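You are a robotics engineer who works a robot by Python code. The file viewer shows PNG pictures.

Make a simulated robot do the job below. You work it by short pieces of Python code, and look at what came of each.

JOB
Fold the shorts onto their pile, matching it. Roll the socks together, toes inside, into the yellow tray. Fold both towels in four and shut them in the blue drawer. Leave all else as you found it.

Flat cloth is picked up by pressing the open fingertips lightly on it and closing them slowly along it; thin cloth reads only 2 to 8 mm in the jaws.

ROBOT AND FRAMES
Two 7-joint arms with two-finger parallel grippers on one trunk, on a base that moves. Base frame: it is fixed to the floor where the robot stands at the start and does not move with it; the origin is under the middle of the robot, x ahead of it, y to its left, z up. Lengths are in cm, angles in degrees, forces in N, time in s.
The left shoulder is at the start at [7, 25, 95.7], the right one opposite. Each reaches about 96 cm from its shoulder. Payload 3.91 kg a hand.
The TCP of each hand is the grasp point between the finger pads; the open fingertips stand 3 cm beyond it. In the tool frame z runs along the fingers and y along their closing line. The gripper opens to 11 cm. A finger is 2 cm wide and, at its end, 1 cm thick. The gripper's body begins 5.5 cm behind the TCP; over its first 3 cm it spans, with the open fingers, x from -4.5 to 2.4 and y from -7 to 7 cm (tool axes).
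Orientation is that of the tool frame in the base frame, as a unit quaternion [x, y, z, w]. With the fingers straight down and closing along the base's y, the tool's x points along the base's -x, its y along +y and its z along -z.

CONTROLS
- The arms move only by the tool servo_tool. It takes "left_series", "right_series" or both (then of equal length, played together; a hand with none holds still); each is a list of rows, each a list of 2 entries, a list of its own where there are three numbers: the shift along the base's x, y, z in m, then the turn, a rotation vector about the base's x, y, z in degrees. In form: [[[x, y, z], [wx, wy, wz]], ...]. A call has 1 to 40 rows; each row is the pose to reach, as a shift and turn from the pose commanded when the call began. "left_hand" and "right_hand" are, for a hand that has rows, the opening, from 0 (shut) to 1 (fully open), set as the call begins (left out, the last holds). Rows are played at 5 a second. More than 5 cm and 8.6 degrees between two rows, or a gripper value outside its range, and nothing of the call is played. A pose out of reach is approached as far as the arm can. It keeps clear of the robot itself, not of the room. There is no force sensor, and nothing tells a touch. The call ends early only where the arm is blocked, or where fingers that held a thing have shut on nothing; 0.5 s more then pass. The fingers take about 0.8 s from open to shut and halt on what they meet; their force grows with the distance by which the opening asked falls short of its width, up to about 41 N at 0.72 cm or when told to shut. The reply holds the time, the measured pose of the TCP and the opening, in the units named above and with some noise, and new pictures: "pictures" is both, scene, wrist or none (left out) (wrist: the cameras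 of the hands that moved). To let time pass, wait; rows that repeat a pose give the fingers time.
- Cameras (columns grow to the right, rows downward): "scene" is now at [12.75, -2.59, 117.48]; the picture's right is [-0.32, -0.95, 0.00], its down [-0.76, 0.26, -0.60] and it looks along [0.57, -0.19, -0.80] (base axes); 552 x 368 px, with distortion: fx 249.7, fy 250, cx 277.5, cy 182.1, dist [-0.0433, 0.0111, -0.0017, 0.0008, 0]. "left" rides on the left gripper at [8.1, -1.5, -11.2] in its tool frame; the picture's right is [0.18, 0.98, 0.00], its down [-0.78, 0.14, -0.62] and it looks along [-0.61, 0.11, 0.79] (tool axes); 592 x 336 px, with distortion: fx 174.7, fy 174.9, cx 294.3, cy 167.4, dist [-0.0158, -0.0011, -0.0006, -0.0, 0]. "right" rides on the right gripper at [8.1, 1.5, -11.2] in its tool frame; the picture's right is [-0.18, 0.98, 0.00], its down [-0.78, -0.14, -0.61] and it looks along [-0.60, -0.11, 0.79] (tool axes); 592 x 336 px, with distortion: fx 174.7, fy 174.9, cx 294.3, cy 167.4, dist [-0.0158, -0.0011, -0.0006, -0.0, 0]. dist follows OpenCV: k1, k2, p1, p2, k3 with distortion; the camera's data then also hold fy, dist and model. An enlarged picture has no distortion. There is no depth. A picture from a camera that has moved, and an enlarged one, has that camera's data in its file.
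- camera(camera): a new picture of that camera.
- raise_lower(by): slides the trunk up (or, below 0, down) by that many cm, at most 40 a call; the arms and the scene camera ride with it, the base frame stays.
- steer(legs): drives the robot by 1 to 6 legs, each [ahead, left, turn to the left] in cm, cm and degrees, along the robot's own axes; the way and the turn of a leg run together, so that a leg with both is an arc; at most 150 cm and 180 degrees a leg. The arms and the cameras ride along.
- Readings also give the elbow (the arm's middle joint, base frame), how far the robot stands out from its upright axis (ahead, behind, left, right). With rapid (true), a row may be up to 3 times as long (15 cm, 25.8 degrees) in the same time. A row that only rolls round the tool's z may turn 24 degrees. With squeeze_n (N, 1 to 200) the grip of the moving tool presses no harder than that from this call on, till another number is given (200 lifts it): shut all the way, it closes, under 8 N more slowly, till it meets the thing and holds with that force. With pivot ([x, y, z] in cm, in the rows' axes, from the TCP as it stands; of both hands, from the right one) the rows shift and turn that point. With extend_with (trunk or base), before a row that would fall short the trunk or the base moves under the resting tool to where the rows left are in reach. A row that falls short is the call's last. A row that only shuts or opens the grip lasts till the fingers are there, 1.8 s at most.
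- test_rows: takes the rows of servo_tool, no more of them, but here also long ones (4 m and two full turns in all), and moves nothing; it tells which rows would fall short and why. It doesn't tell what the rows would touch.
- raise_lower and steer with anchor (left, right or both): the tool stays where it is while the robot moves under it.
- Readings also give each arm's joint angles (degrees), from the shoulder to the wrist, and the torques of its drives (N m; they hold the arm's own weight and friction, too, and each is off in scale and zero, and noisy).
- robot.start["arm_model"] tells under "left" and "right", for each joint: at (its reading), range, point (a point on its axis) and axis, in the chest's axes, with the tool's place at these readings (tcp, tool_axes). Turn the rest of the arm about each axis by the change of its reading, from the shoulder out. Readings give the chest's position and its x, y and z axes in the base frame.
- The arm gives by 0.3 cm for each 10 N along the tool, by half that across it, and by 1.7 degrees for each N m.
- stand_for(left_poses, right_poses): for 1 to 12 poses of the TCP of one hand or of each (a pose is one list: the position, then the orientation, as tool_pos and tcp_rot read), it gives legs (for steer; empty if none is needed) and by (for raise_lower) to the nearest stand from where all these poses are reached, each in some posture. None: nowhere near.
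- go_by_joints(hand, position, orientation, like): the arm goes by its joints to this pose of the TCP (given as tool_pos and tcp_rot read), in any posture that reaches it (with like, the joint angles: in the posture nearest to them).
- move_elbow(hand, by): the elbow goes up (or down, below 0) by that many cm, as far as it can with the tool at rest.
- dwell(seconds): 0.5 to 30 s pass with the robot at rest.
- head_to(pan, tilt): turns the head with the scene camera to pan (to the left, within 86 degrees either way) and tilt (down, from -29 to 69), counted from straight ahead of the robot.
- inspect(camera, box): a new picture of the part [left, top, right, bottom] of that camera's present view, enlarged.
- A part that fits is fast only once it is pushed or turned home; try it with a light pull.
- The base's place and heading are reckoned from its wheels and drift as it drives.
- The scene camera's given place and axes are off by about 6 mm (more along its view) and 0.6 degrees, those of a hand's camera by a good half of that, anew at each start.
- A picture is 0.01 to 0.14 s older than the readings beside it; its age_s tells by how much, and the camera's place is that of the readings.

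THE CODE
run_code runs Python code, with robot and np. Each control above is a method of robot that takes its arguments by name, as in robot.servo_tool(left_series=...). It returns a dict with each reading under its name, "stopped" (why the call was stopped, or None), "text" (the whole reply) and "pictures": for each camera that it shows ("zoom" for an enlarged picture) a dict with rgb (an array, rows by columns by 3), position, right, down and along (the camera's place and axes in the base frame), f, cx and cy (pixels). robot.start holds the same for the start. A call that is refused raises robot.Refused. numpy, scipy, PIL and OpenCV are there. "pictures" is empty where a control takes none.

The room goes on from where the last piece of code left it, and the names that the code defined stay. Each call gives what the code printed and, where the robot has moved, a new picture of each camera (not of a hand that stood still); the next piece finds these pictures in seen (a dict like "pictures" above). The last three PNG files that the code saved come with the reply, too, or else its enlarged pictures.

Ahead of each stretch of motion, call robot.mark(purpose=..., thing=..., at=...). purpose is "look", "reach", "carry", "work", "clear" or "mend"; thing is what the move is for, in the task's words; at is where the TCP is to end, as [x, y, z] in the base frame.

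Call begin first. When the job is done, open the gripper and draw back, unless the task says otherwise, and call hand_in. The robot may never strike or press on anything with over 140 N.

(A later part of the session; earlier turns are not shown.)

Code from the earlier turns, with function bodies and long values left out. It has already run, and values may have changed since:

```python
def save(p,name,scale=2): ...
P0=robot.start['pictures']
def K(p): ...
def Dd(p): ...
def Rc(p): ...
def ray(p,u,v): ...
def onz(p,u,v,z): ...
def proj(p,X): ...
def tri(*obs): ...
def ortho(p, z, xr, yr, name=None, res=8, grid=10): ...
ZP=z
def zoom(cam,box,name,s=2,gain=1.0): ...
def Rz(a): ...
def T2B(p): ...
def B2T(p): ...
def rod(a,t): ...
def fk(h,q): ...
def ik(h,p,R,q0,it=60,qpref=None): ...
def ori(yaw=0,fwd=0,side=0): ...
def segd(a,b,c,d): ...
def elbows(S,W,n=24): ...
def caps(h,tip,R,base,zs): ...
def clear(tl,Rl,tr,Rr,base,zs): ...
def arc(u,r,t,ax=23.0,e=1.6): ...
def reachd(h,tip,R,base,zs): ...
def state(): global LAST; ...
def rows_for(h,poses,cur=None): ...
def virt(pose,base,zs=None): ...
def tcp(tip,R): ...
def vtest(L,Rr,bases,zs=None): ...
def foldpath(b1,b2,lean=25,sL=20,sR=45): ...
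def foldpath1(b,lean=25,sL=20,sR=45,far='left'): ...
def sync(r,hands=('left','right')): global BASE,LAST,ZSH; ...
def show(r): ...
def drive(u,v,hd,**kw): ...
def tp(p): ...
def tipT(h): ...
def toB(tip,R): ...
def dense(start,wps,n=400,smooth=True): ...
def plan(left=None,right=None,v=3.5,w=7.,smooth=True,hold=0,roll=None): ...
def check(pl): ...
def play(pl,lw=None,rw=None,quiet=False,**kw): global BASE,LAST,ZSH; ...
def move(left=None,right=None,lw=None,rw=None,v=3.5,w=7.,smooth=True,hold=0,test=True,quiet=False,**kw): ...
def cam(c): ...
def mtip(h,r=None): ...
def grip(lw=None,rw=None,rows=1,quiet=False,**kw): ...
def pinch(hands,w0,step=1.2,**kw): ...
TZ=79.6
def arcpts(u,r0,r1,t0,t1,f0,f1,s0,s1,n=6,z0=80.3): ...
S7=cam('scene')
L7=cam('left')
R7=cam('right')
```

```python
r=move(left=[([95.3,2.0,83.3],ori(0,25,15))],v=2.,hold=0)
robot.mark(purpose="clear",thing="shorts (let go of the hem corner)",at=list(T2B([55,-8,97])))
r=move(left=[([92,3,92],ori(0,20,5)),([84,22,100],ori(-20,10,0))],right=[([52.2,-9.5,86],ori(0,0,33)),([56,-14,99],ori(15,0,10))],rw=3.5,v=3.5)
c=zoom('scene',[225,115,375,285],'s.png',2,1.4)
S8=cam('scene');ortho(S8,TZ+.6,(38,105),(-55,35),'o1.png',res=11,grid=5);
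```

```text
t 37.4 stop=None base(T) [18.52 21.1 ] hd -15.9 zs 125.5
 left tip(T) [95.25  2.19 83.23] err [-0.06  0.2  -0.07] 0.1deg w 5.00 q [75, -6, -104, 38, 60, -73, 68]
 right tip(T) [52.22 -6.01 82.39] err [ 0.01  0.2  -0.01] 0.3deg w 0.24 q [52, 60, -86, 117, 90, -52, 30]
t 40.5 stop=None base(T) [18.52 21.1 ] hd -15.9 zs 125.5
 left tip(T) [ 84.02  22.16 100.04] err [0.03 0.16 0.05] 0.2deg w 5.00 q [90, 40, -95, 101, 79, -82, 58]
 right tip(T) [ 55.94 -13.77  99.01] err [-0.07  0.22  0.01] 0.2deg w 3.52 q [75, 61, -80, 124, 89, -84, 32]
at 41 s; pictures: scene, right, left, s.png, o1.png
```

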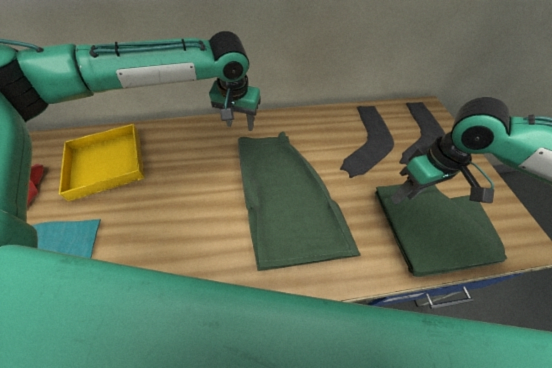

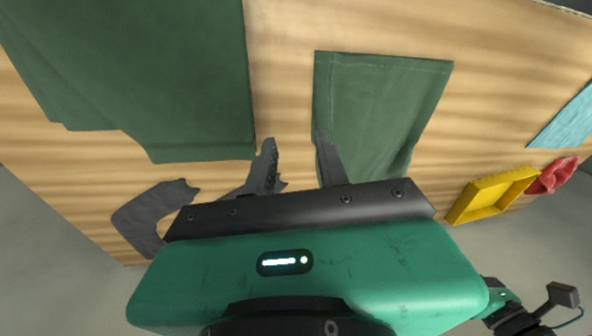

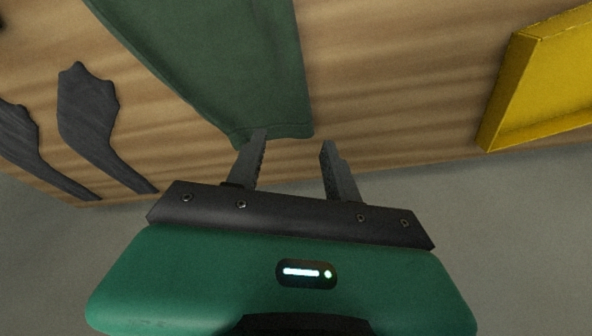

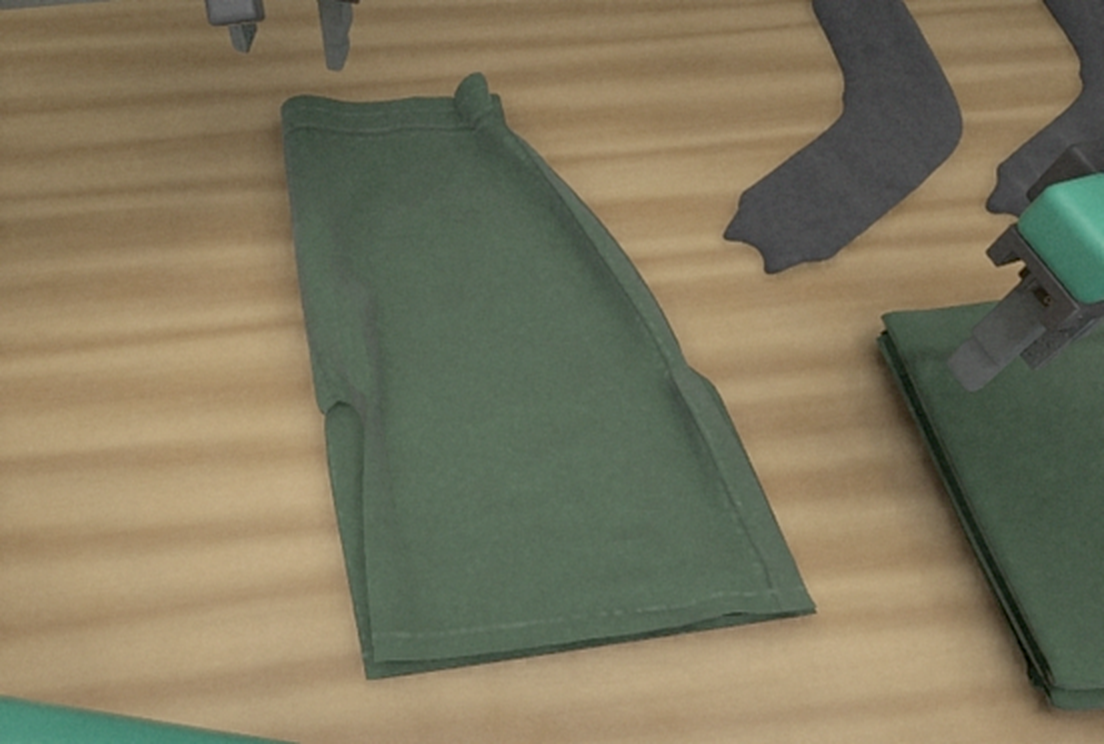

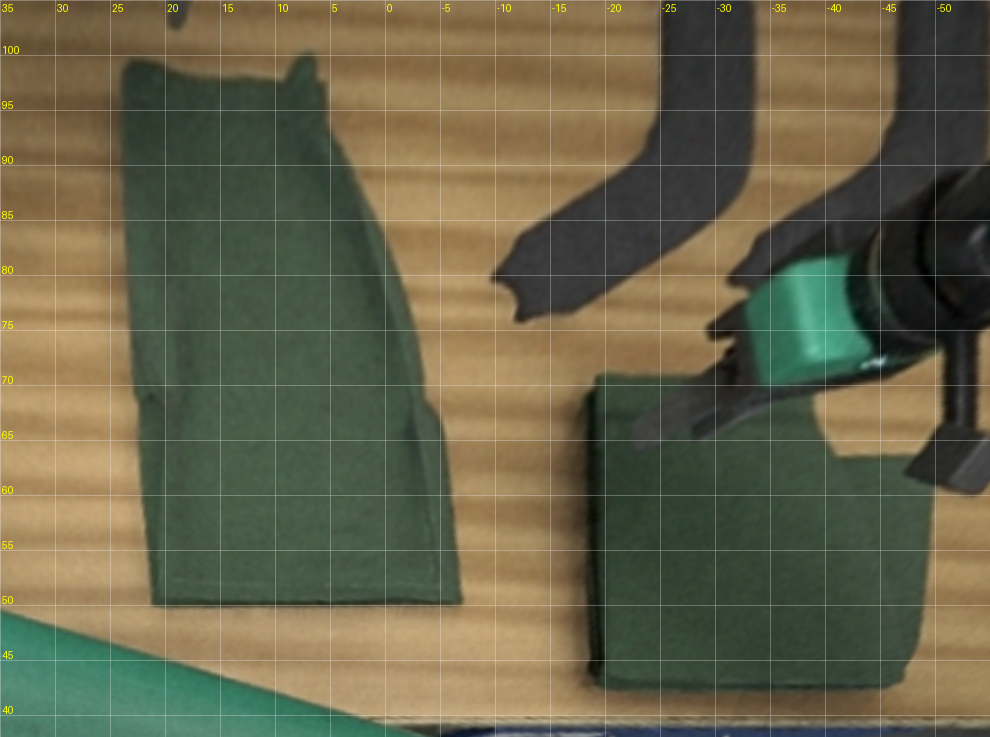

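```python
c=zoom('scene',[235,122,305,168],'s.png',2,1.5)
a=zoom('left',[185,70,325,165],'l.png',1.9,1.6)
b=zoom('right',[0,0,300,190],'r.png',1.9,1.3)
R8=cam('right');L8=cam('left')
ZP8=tp(robot.inspect(camera='scene',box=[360,165,520,285])['pictures']['zoom'])
ZPt=tp(ZP)
# pile: far-left top corner, waist right corner
print(tri((ZPt,173/2,60/2),(R8,253,160),(tp(P0['scene']),188,86.5)),tri((ZPt,515/2,100/2),(R8,152,163),(tp(P0['scene']),252,64.5)))
```

```text
(array([ 68.54, -18.71,  83.26]), [0.43, 0.45, 0.67]) (array([ 69.07, -37.48,  82.59]), [0.23, 0.44, 0.41])
at 41 s; pictures: s.png, l.png, r.png
```

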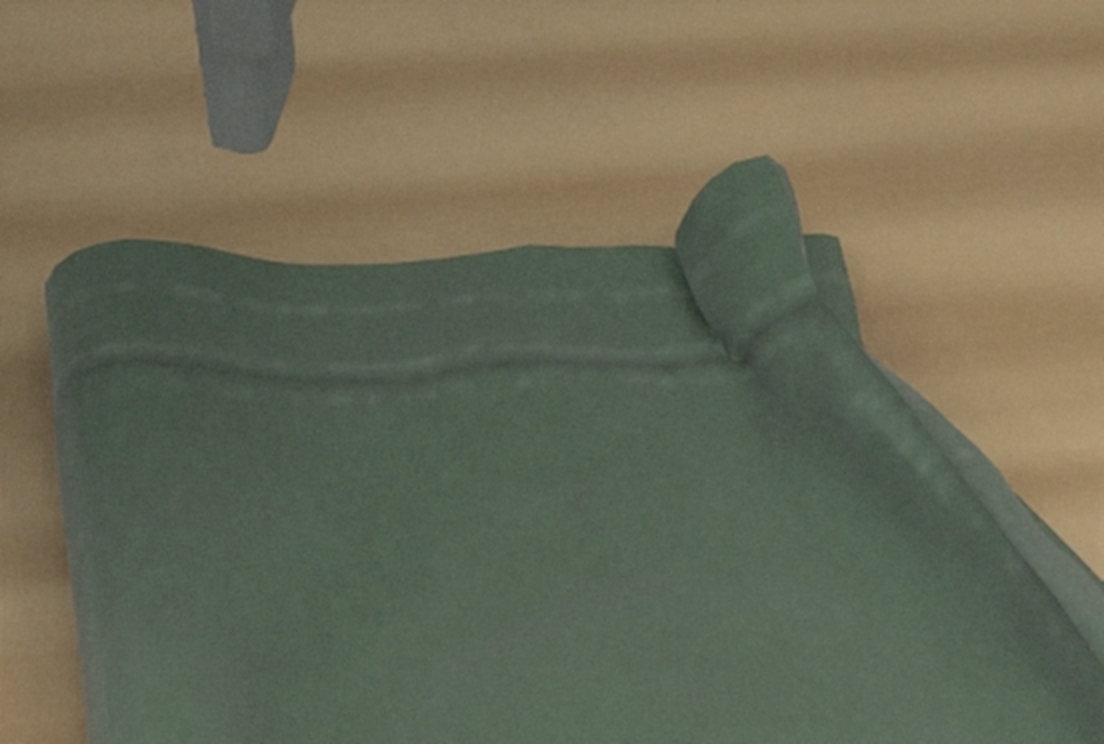

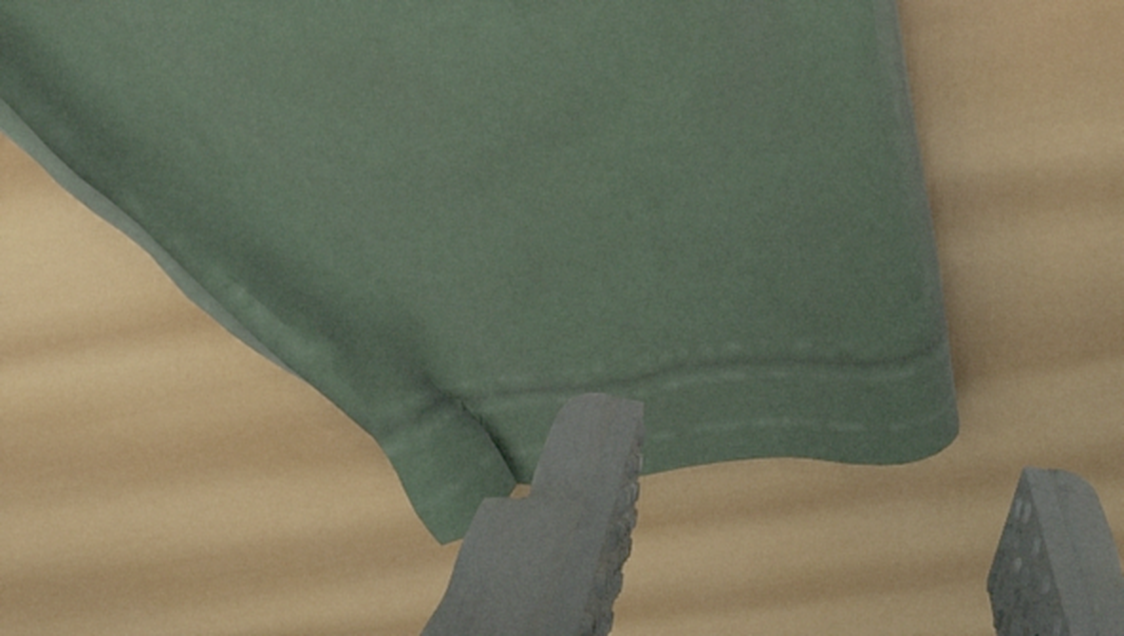

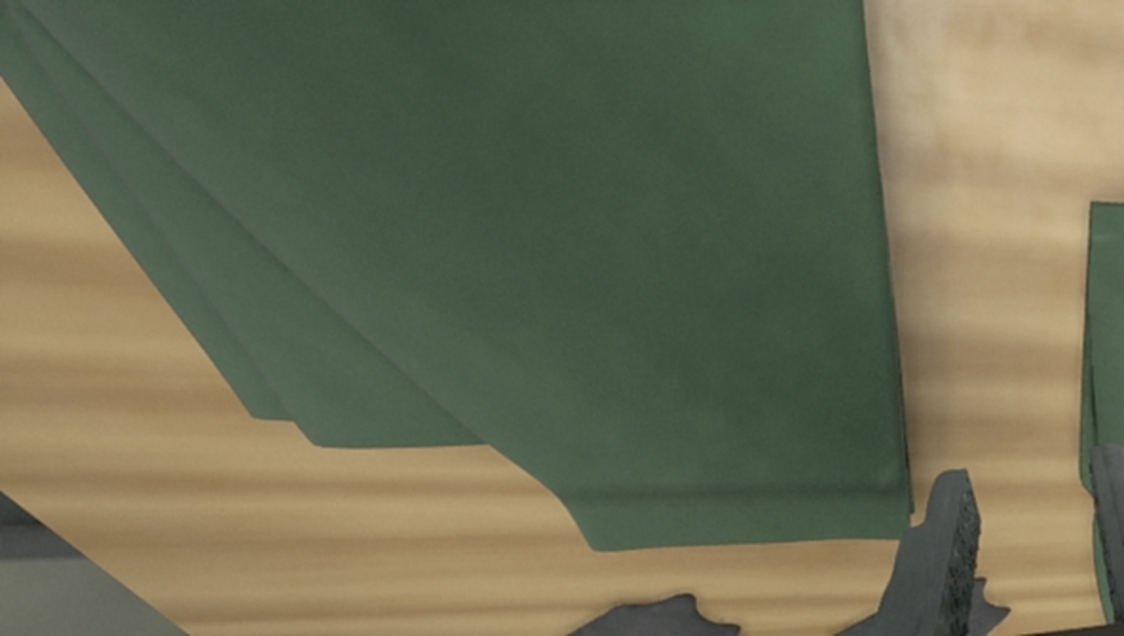

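```python
robot.mark(purpose="reach",thing="shorts (cross fold line)",at=list(T2B([71,18.5,83.5])))
r=move(left=[([73,19.5,90],ori(-75)),([71,18.6,83.5],ori(-90))],right=[([69,-1,91],ori(75)),([71,1.0,83.5],ori(90))],lw=8,rw=8,v=3.5,w=8)
L9=cam('left');R9=cam('right')
ortho(L9,80.4,(50,95),(-10,35),'o1.png',res=16,grid=5);ortho(R9,80.2,(50,95),(-15,30),'o2.png',res=16,grid=5);
```

```text
t 43.6 stop=None base(T) [18.52 21.1 ] hd -15.9 zs 125.5
 left tip(T) [70.95 18.8  83.54] err [-0.04  0.19  0.04] 0.1deg w 8.00 q [78, 34, -105, 106, 73, -72, 2]
 right tip(T) [71.    1.37 83.44] err [ 0.    0.38 -0.06] 0.2deg w 7.96 q [71, 22, -95, 92, 72, -79, -33]
at 44 s; pictures: scene, right, left, o1.png, o2.png
```

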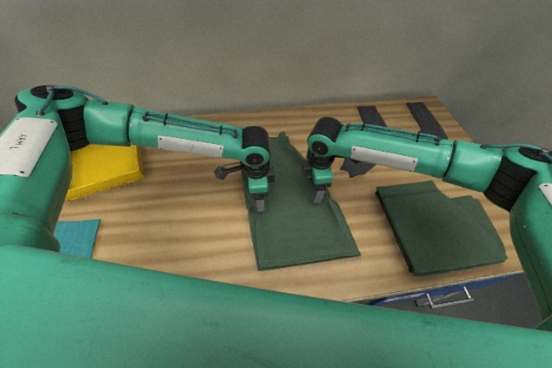

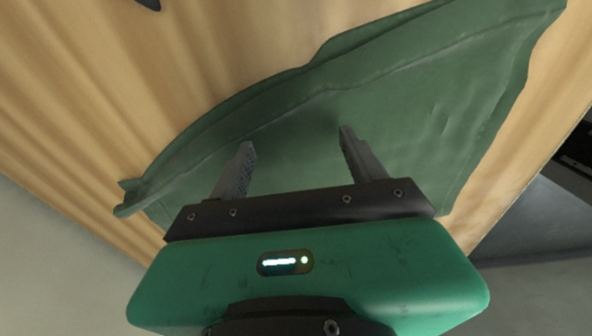

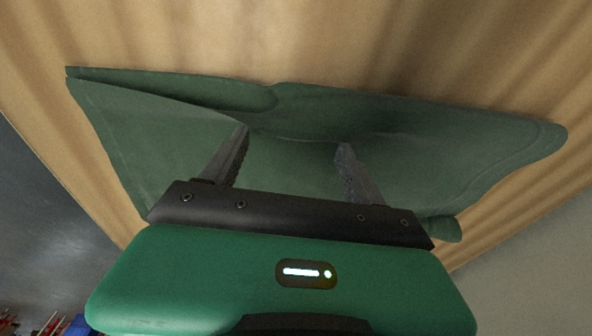

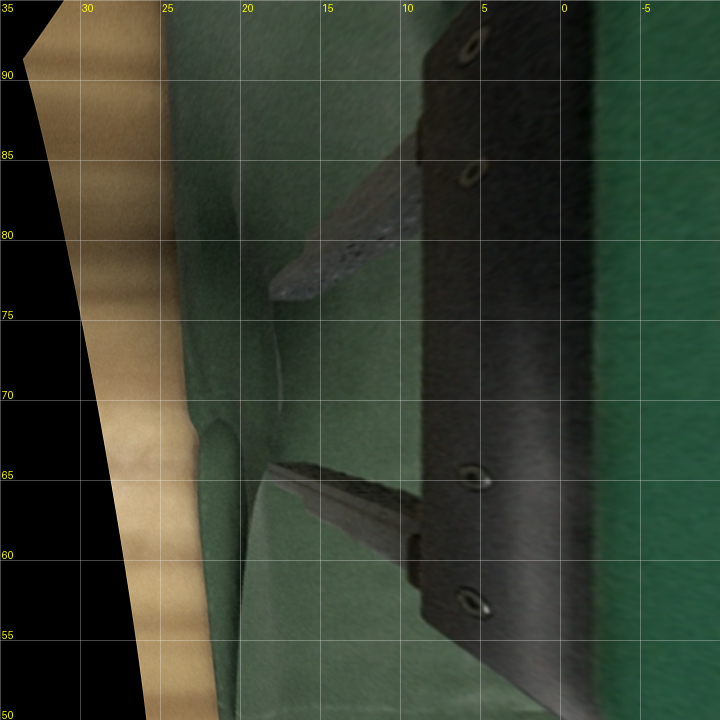

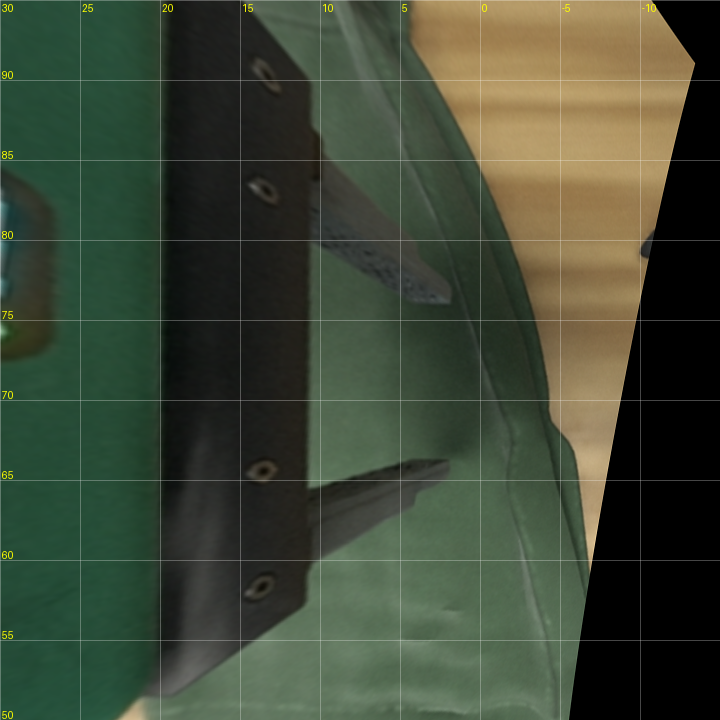

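```python
def press(tg,z0,need=0.45,step=0.35,zmin=78.6,v=1.5):
    """tg: {hand:(u,v,R)}; z0 {hand: first z}. lowers till the tool lags by 'need'"""
    z=dict(z0); act=list(tg)
    while act:
        r=move(**{h:[([tg[h][0],tg[h][1],z[h]],tg[h][2])] for h in act},v=v,test=False,quiet=True)
        for h in list(act):
            e=mtip(h)[2]-z[h]; print(h,'cmd %.2f at %.2f lag %.2f'%(z[h],mtip(h)[2],e),r[h+'_joint torques'][:4])
            if e>=need or z[h]<=zmin: act.remove(h)
            else: z[h]-=step if e<0.25 else need-e+0.12
    return r
r=press({'left':(71,17.8,ori(-90)),'right':(71,1.6,ori(90))},{'left':80.2,'right':79.8})
a=zoom('left',[180,60,420,196],'l.png',1.7,1.5);b=zoom('right',[180,60,420,196],'r.png',1.7,1.3)
```

```text
left cmd 80.20 at 80.69 lag 0.49 [16.21, -1.73, 5.54, 2.0]
right cmd 79.80 at 80.11 lag 0.31 [22.68, 1.32, 6.79, 1.93]
right cmd 79.54 at 80.07 lag 0.53 [20.71, 0.74, 5.07, 1.7]
at 45 s; pictures: scene, right, left, l.png, r.png
```

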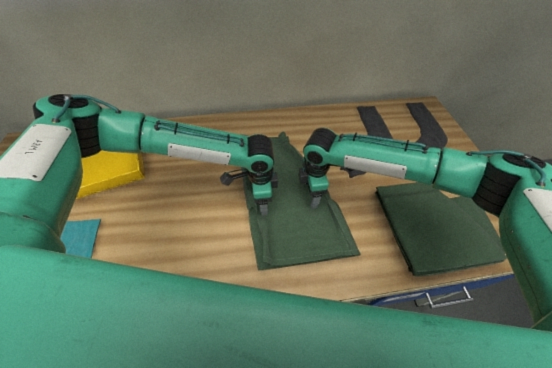

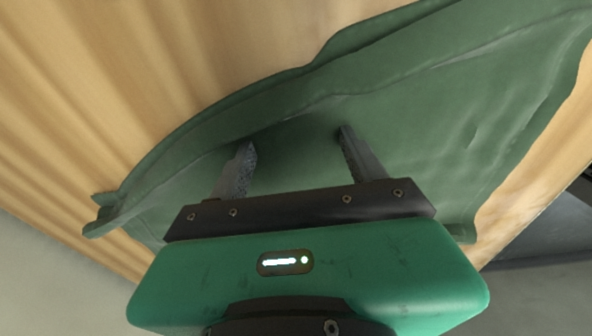

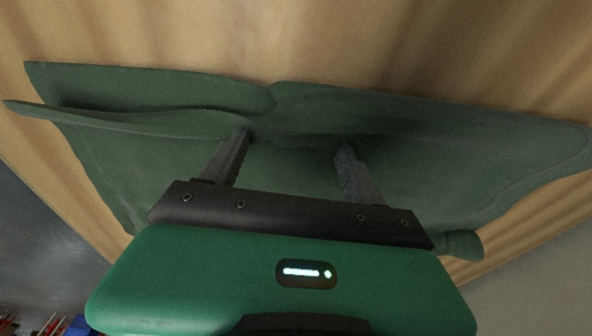

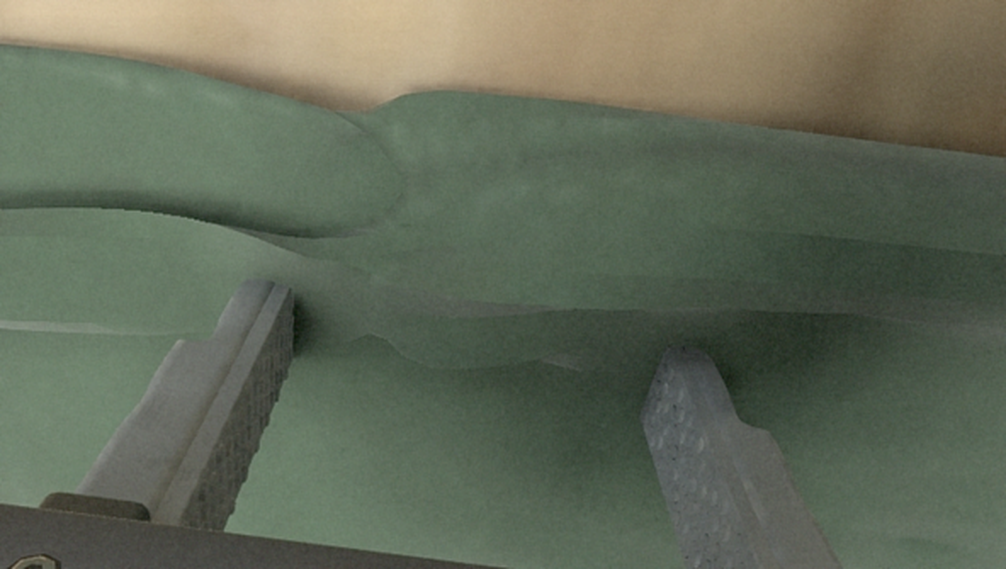

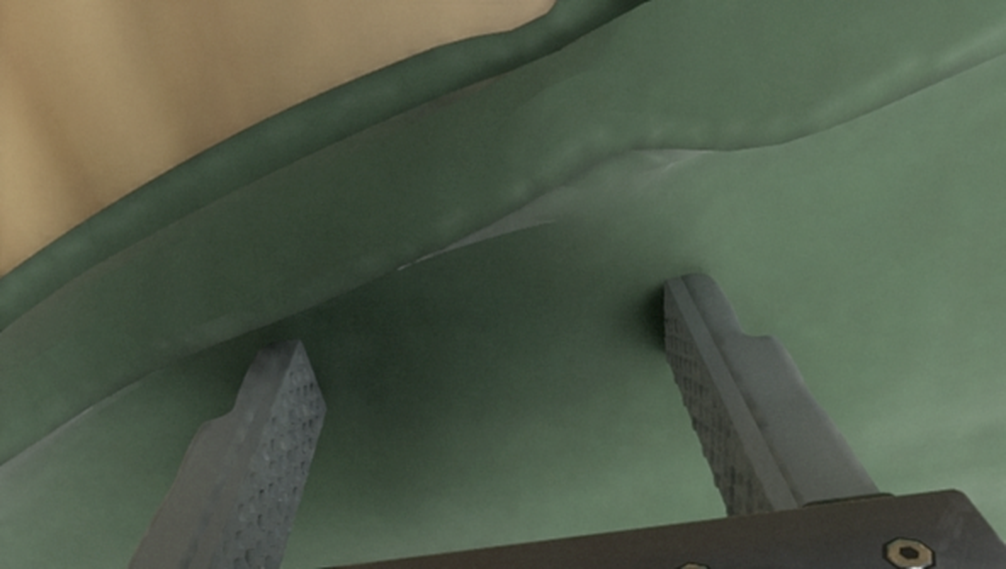

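```python
robot.mark(purpose="work",thing="shorts (pinch the cross fold)",at=list(T2B([71,17.8,83.5])))
r=grip(lw=0,rw=0,squeeze_n=7)
a=zoom('left',[180,40,420,196],'l.png',1.7,1.5);b=zoom('right',[180,40,420,196],'r.png',1.7,1.3)
```

```text
t 50.3 stop=None base(T) [18.52 21.1 ] hd -15.9 zs 125.5
 left tip(T) [70.92 17.86 80.7 ] err [-0.08  0.07  0.5 ] 0.2deg w 2.00 q [75, 32, -106, 102, 71, -70, 2]
 right tip(T) [71.07  2.   80.06] err [0.06 0.38 0.52] 0.3deg w 1.56 q [69, 21, -96, 89, 70, -76, -34]
at 51 s; pictures: scene, right, left, l.png, r.png
```

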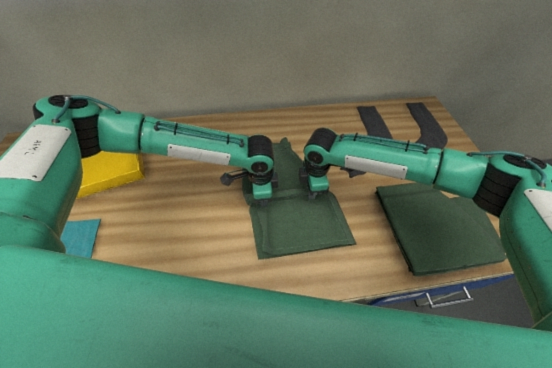

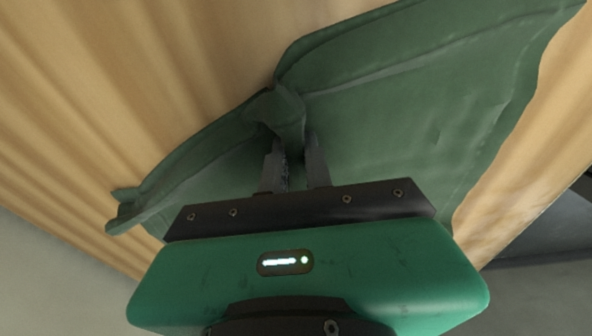

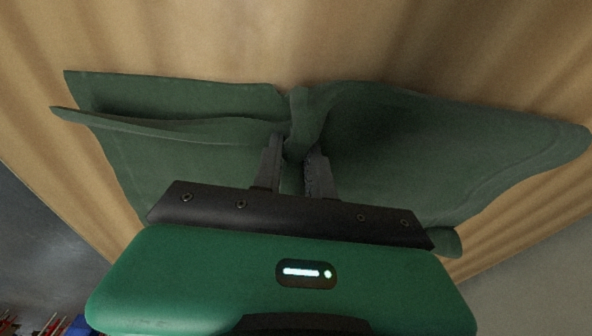

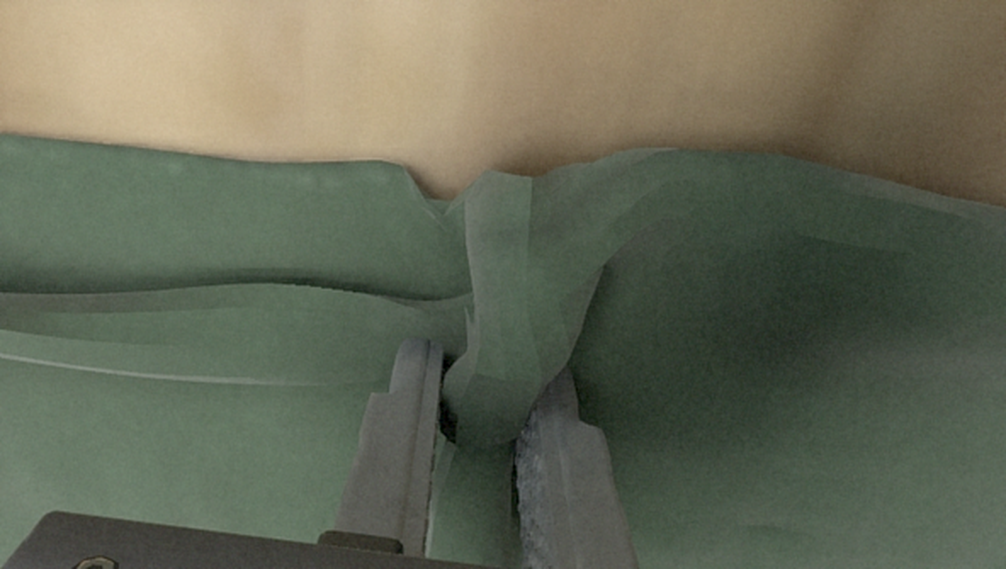

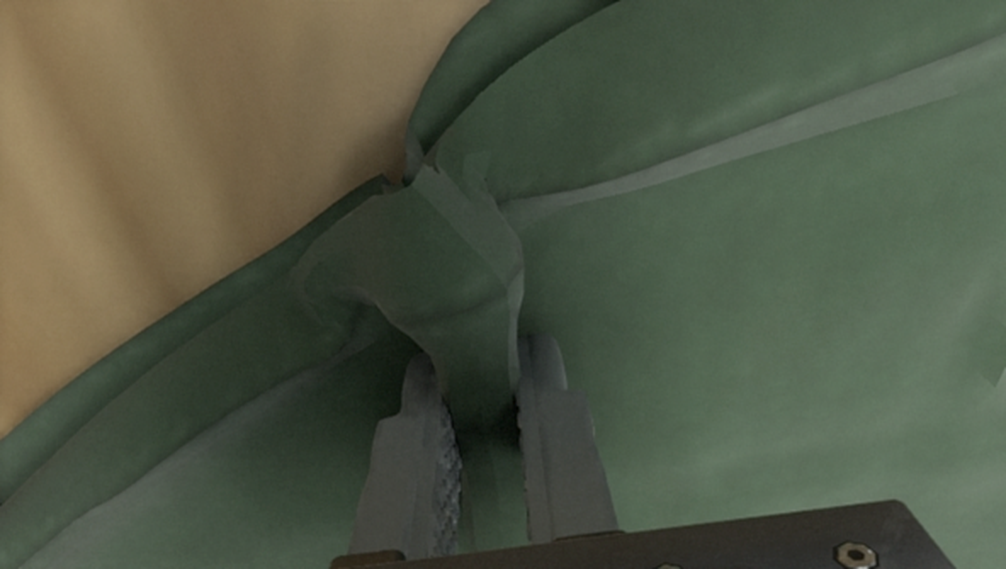

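```python
r=grip(lw=0,rw=0,squeeze_n=30)
robot.mark(purpose="carry",thing="shorts",at=list(T2B([45,-23,87])))
r=move(left=[([71,17.8,92],ori(-90))],right=[([71,1.6,91.4],ori(90))],v=2.)
a=zoom('left',[150,0,450,200],'l.png',1.7,1.5);b=zoom('right',[150,0,450,200],'r.png',1.7,1.3);c=zoom('scene',[215,115,375,275],'s.png',2,1.4)
```

```text
t 51.4 stop=None base(T) [18.53 21.1 ] hd -15.9 zs 125.5
 left tip(T) [71.01 17.88 80.72] err [0.   0.08 0.52] 0.2deg w 1.32 q [76, 32, -106, 102, 72, -70, 2]
 right tip(T) [71.08  2.01 80.06] err [0.06 0.4  0.52] 0.5deg w 1.20 q [69, 21, -96, 89, 70, -76, -34]
t 53.3 stop=None base(T) [18.52 21.1 ] hd -15.9 zs 125.5
 left tip(T) [71.   17.97 92.07] err [0.01 0.17 0.07] 0.3deg w 1.16 q [85, 35, -101, 110, 81, -78, 3]
 right tip(T) [70.99  1.96 91.42] err [-0.01  0.34  0.02] 0.3deg w 1.08 q [77, 23, -91, 97, 77, -85, -31]
at 54 s; pictures: scene, right, left, l.png, r.png, s.png
```

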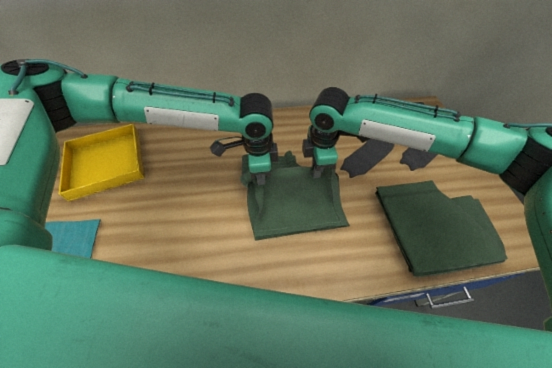

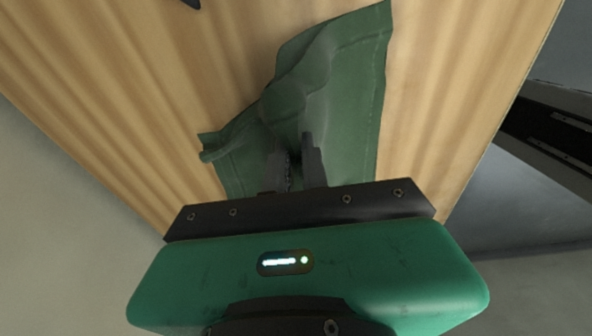

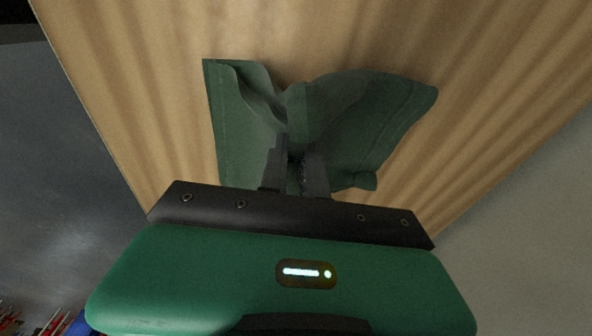

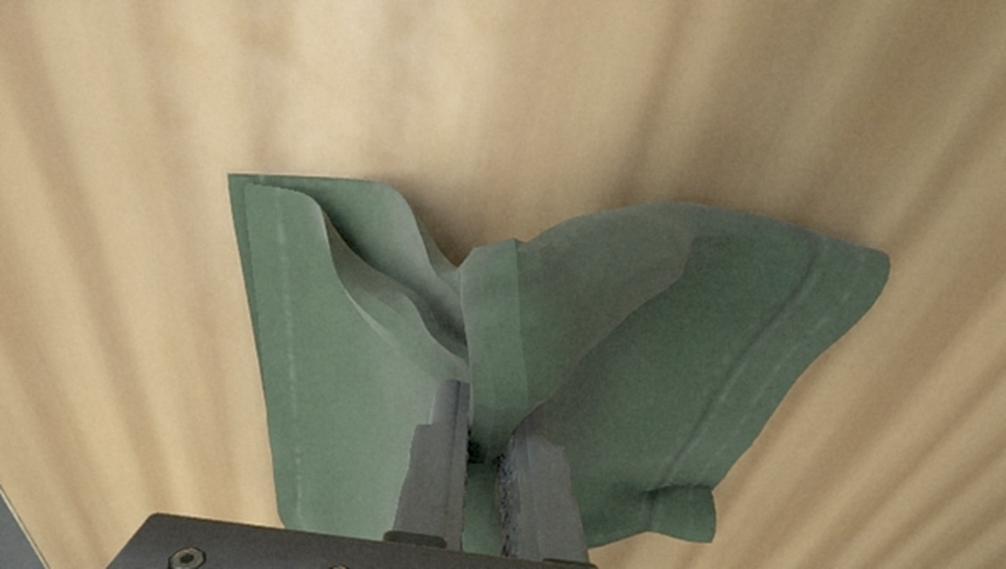

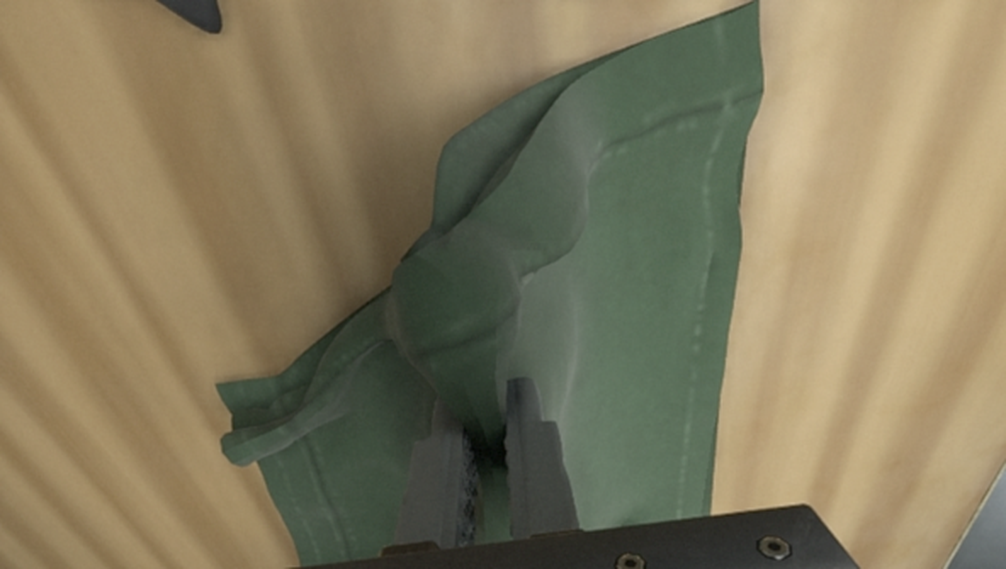

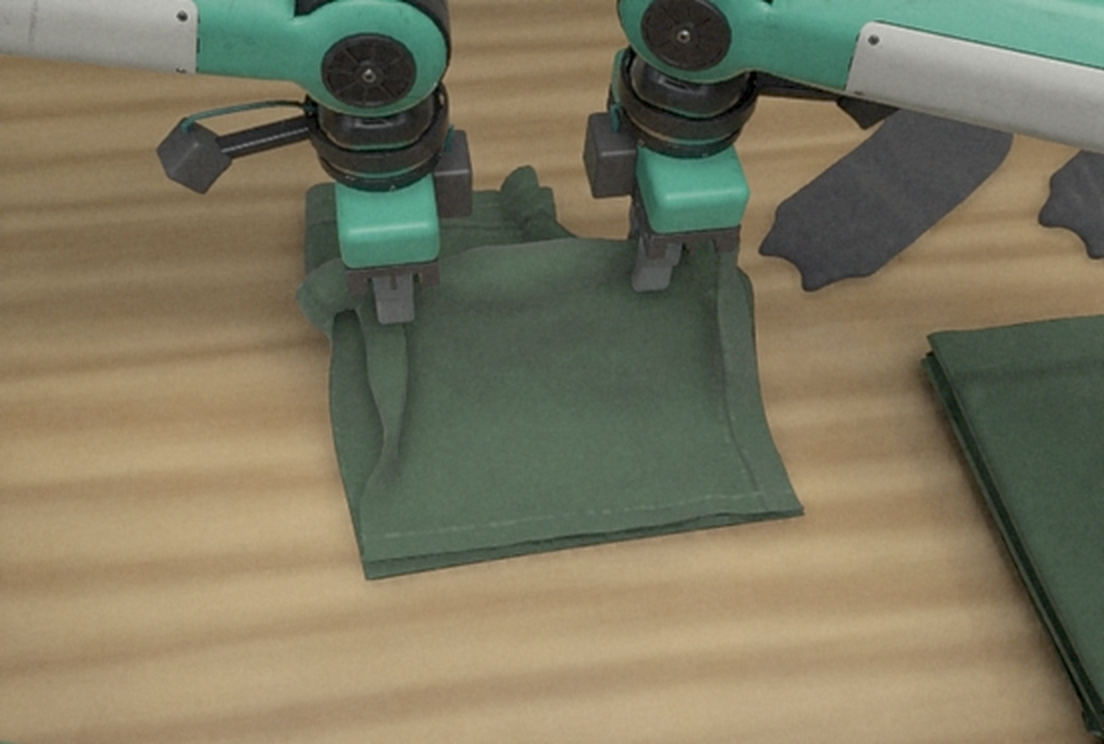

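```python
def layposes(dv=-42.3):
    seq=[(73,110,10),(60,98.5,32),(45,85.6,55)]
    return [tcp([u,17.8+dv,z+.5],ori(-90,f)) for u,z,f in seq],[tcp([u,1.6+dv,z],ori(90,f)) for u,z,f in seq]
for b in ((4,-21.2,-15.9),(0,-21.2,-15.9),(-4,-21.2,-15.9),(3,-30,0),(-2,-30,0)):
    L,Rr=layposes(); print(b,vtest(L,Rr,[b]*3)[:260])
```

```text
(4, -21.2, -15.9) every row is in reach
(0, -21.2, -15.9) every row is in reach
(-4, -21.2, -15.9) every row is in reach
(3, -30, 0) every row is in reach
(-2, -30, 0) every row is in reach
at 54 s; pictures: scene
```

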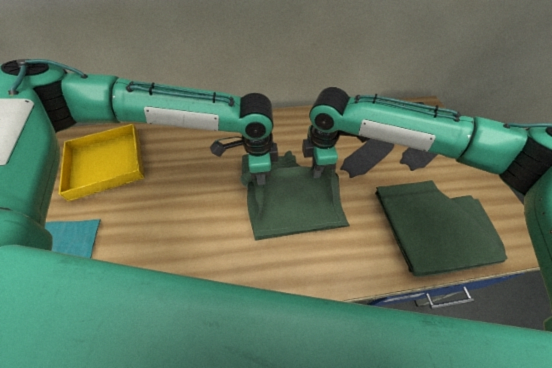

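```python
r=move(left=[([72,17.8,108],ori(-90,2)),([87,17.8,112],ori(-90,10))],right=[([72,1.6,107.4],ori(90,2)),([87,1.6,111.4],ori(90,10))],v=2.5)
if min(r['left_gripper_width'],r['right_gripper_width'])>0.8:
    r=drive(3,-21.2,-15.9)
S10=cam('scene');L10=cam('left');R10=cam('right');save(S10,'s.png');save(L10,'l.png');save(R10,'r.png')
```

```text
t 57.4 stop=None base(T) [18.52 21.1 ] hd -15.9 zs 125.4
 left tip(T) [ 87.01  17.85 111.95] err [ 0.01  0.05 -0.05] 0.2deg w 1.16 q [101, 33, -93, 90, 89, -90, -16]
 right tip(T) [ 87.01   1.81 111.38] err [ 0.01  0.21 -0.02] 0.1deg w 1.08 q [93, 12, -83, 71, 83, -91, -47]
t 60.3 stop=None base(T) [  2.59 -21.76] hd -16.2 zs 125.5
 left tip(T) [ 71.26 -25.01 111.88] err [0. 0. 0.] 0.0deg w 1.16 q [101, 33, -93, 91, 89, -90, -16]
 right tip(T) [ 71.17 -41.08 111.31] err [0. 0. 0.] 0.0deg w 1.08 q [93, 12, -83, 71, 83, -91, -47]
at 60 s; pictures: scene, right, left, s.png, l.png, r.png
```

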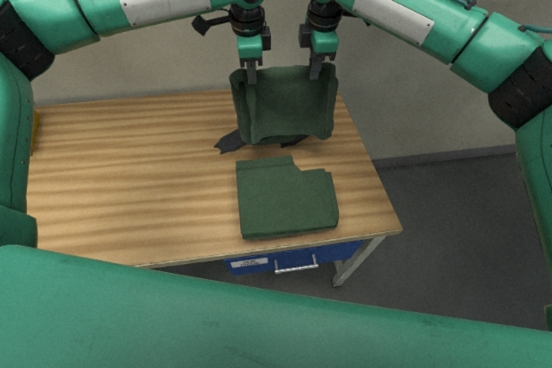

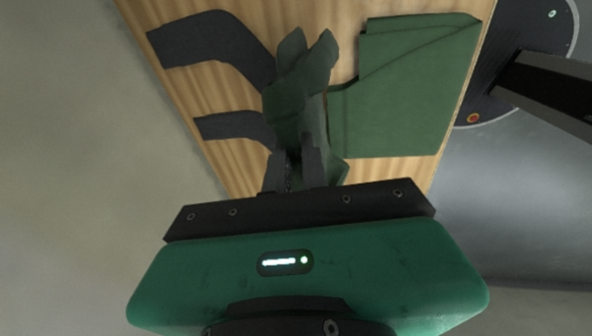

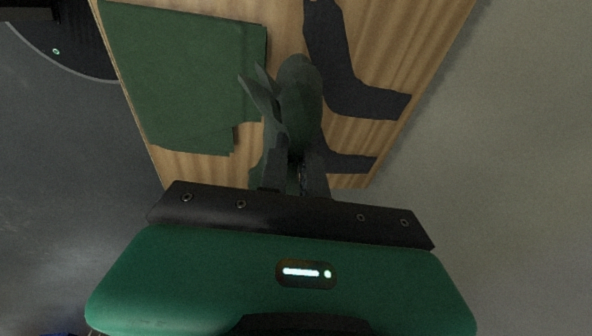

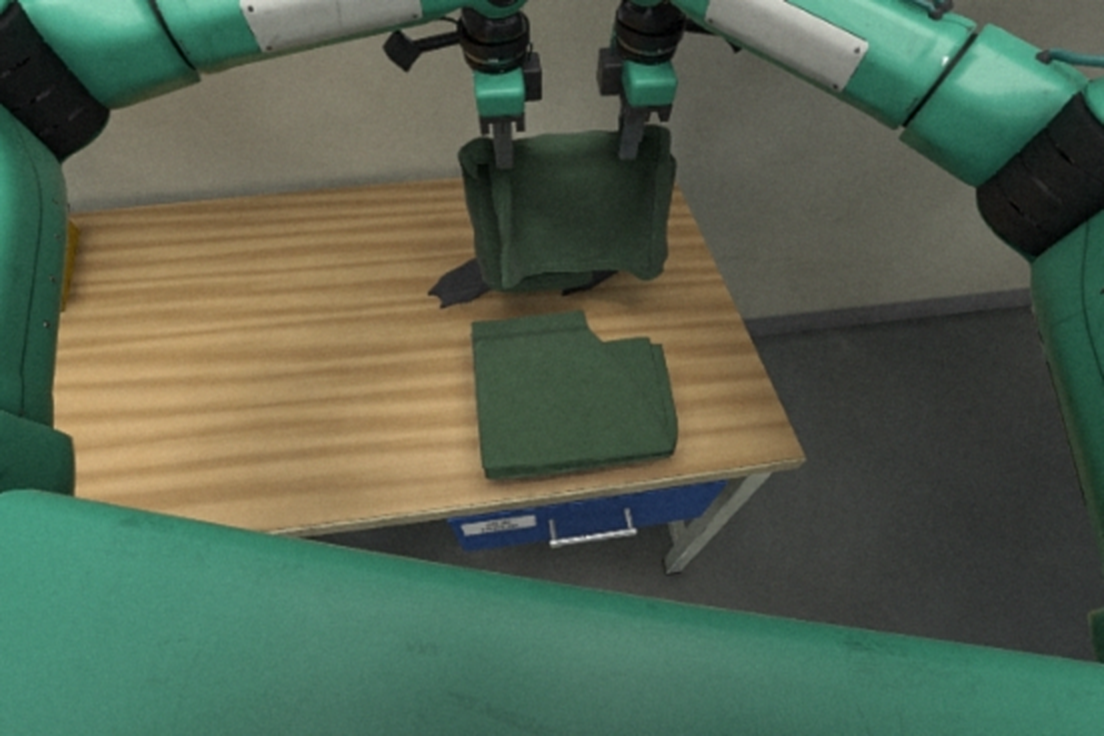

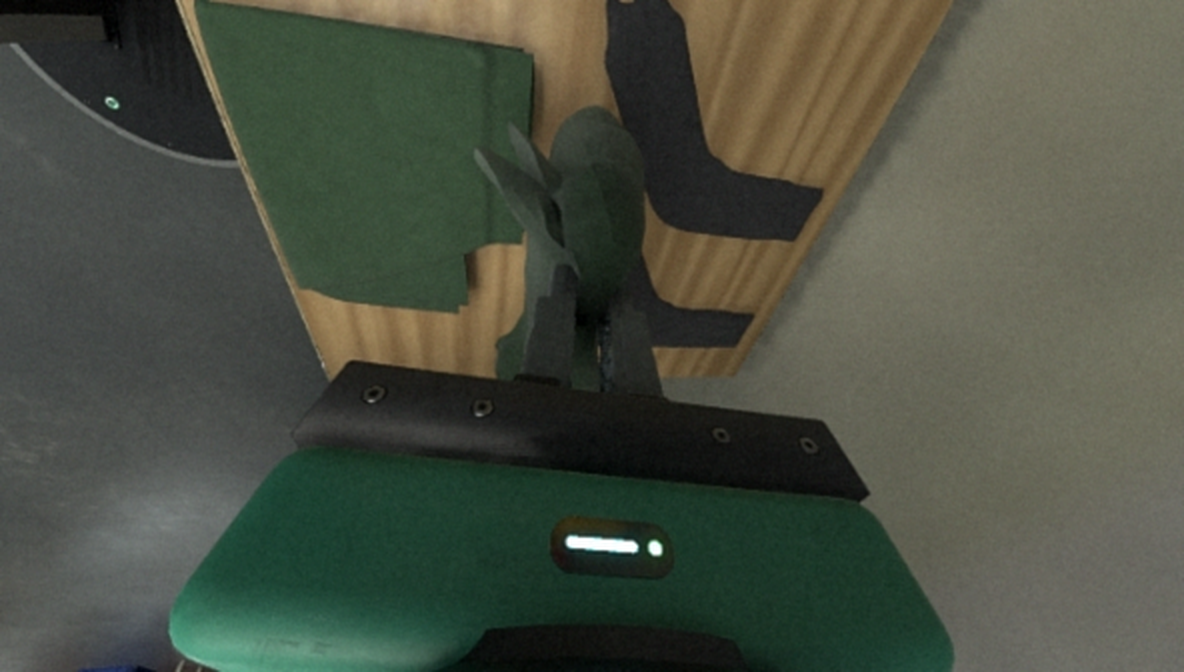

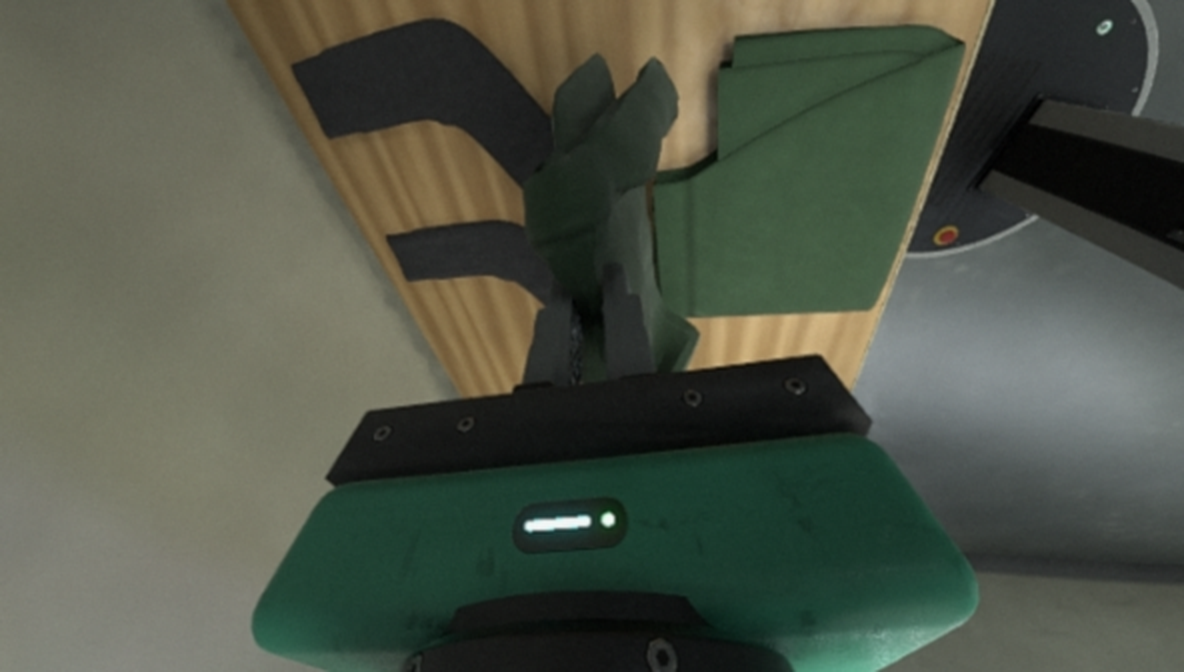

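```python
print('FL',tri((S10,472/2,323/2),(L10,533/2,54/2)),'FR',tri((S10,583/2,310/2),(L10,523/2,243/2),(R10,652/2,183/2)))
print('NL',tri((S10,484/2,468/2),(R10,873/2,308/2)),'NR',tri((S10,675/2,451/2),(R10,963/2,43/2),(L10,299/2,288/2)))
ortho(S10,83,(35,80),(-60,-10),'o1.png',res=16,grid=5)
c=zoom('scene',[205,50,365,160],'s.png',2,1.6);a=zoom('left',[200,30,380,200],'l.png',1.7,1.7)
```

```text
FL (array([ 69.45, -17.67,  83.09]), [0.5, 0.5]) FR (array([ 69.68, -36.93,  82.61]), [0.34, 0.25, 0.43])
NL (array([ 43.26, -18.78,  83.86]), [0.23, 0.23]) NR (array([ 42.59, -45.21,  82.8 ]), [0.09, 0.28, 0.3])
at 63 s; pictures: o1.png, s.png, l.png
```

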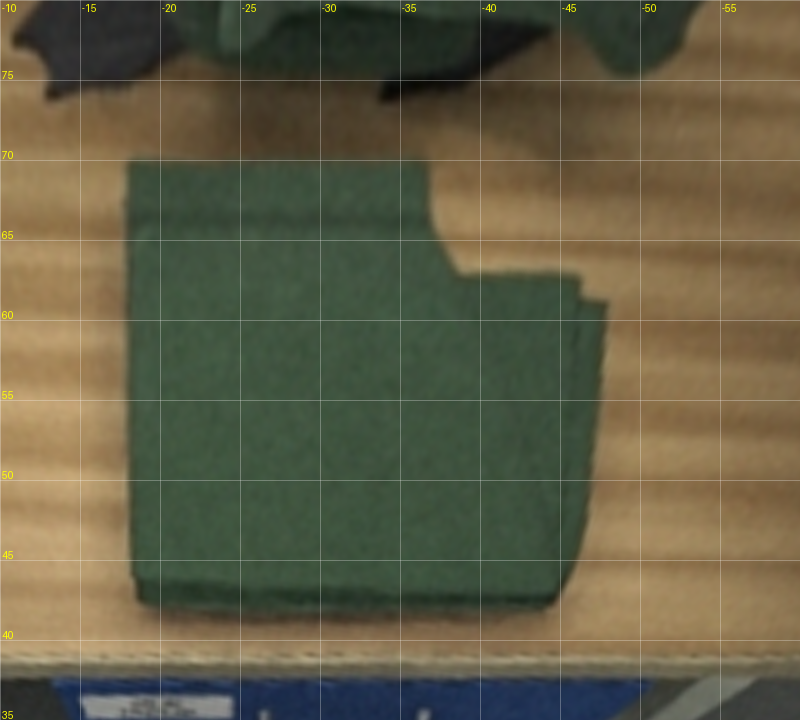

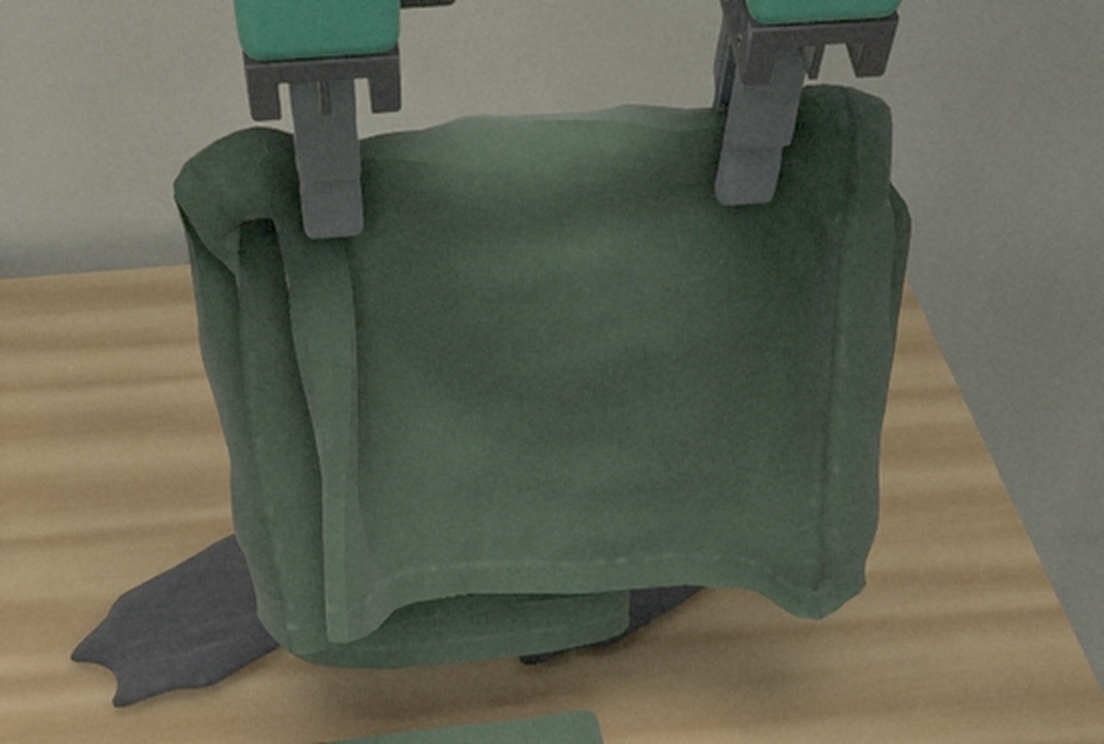

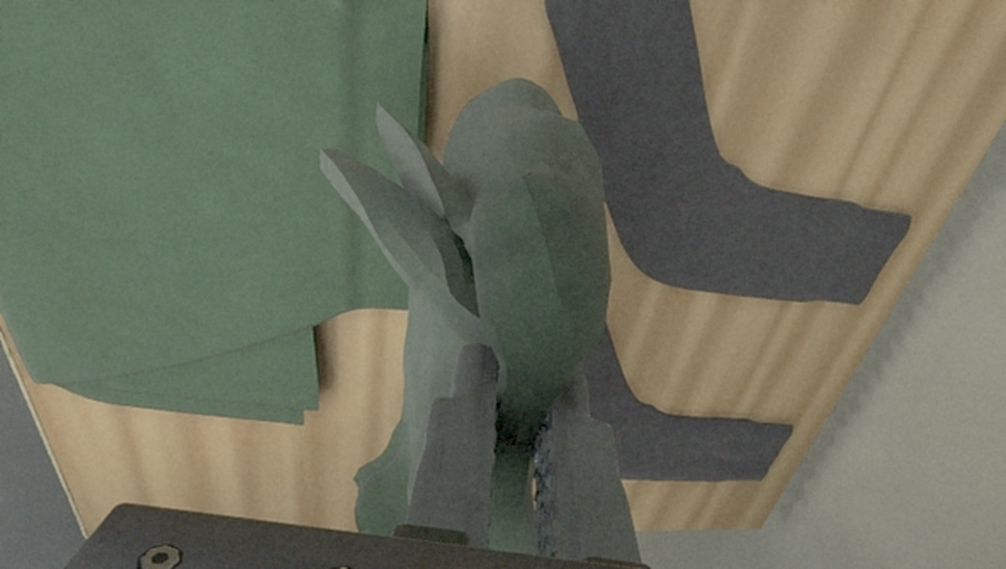

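```python
seq=[(71,105,12),(66.5,100,22),(55,91.5,42),(45.6,85.7,55)]
r=move(left=[([u,-23.5,z+.5],ori(-90,f)) for u,z,f in seq],right=[([u,-39.6,z],ori(90,f)) for u,z,f in seq],v=2.2,w=5,smooth=.49)
S11=cam('scene');L11=cam('left');R11=cam('right');save(L11,'l.png');save(R11,'r.png')
c=zoom('scene',[205,135,375,265],'s.png',2,1.4)
```

```text
t 68.8 stop=None base(T) [  2.59 -21.77] hd -16.2 zs 125.5
 left tip(T) [ 45.5  -23.84  86.29] err [-0.1  -0.34  0.09] 0.2deg w 1.16 q [74, 13, -130, 128, 17, -115, 54]
 right tip(T) [ 45.43 -39.87  85.8 ] err [-0.17 -0.28  0.11] 0.4deg w 1.04 q [58, 34, -110, 128, -11, -82, 7]
at 70 s; pictures: scene, right, left, l.png, r.png, s.png
```

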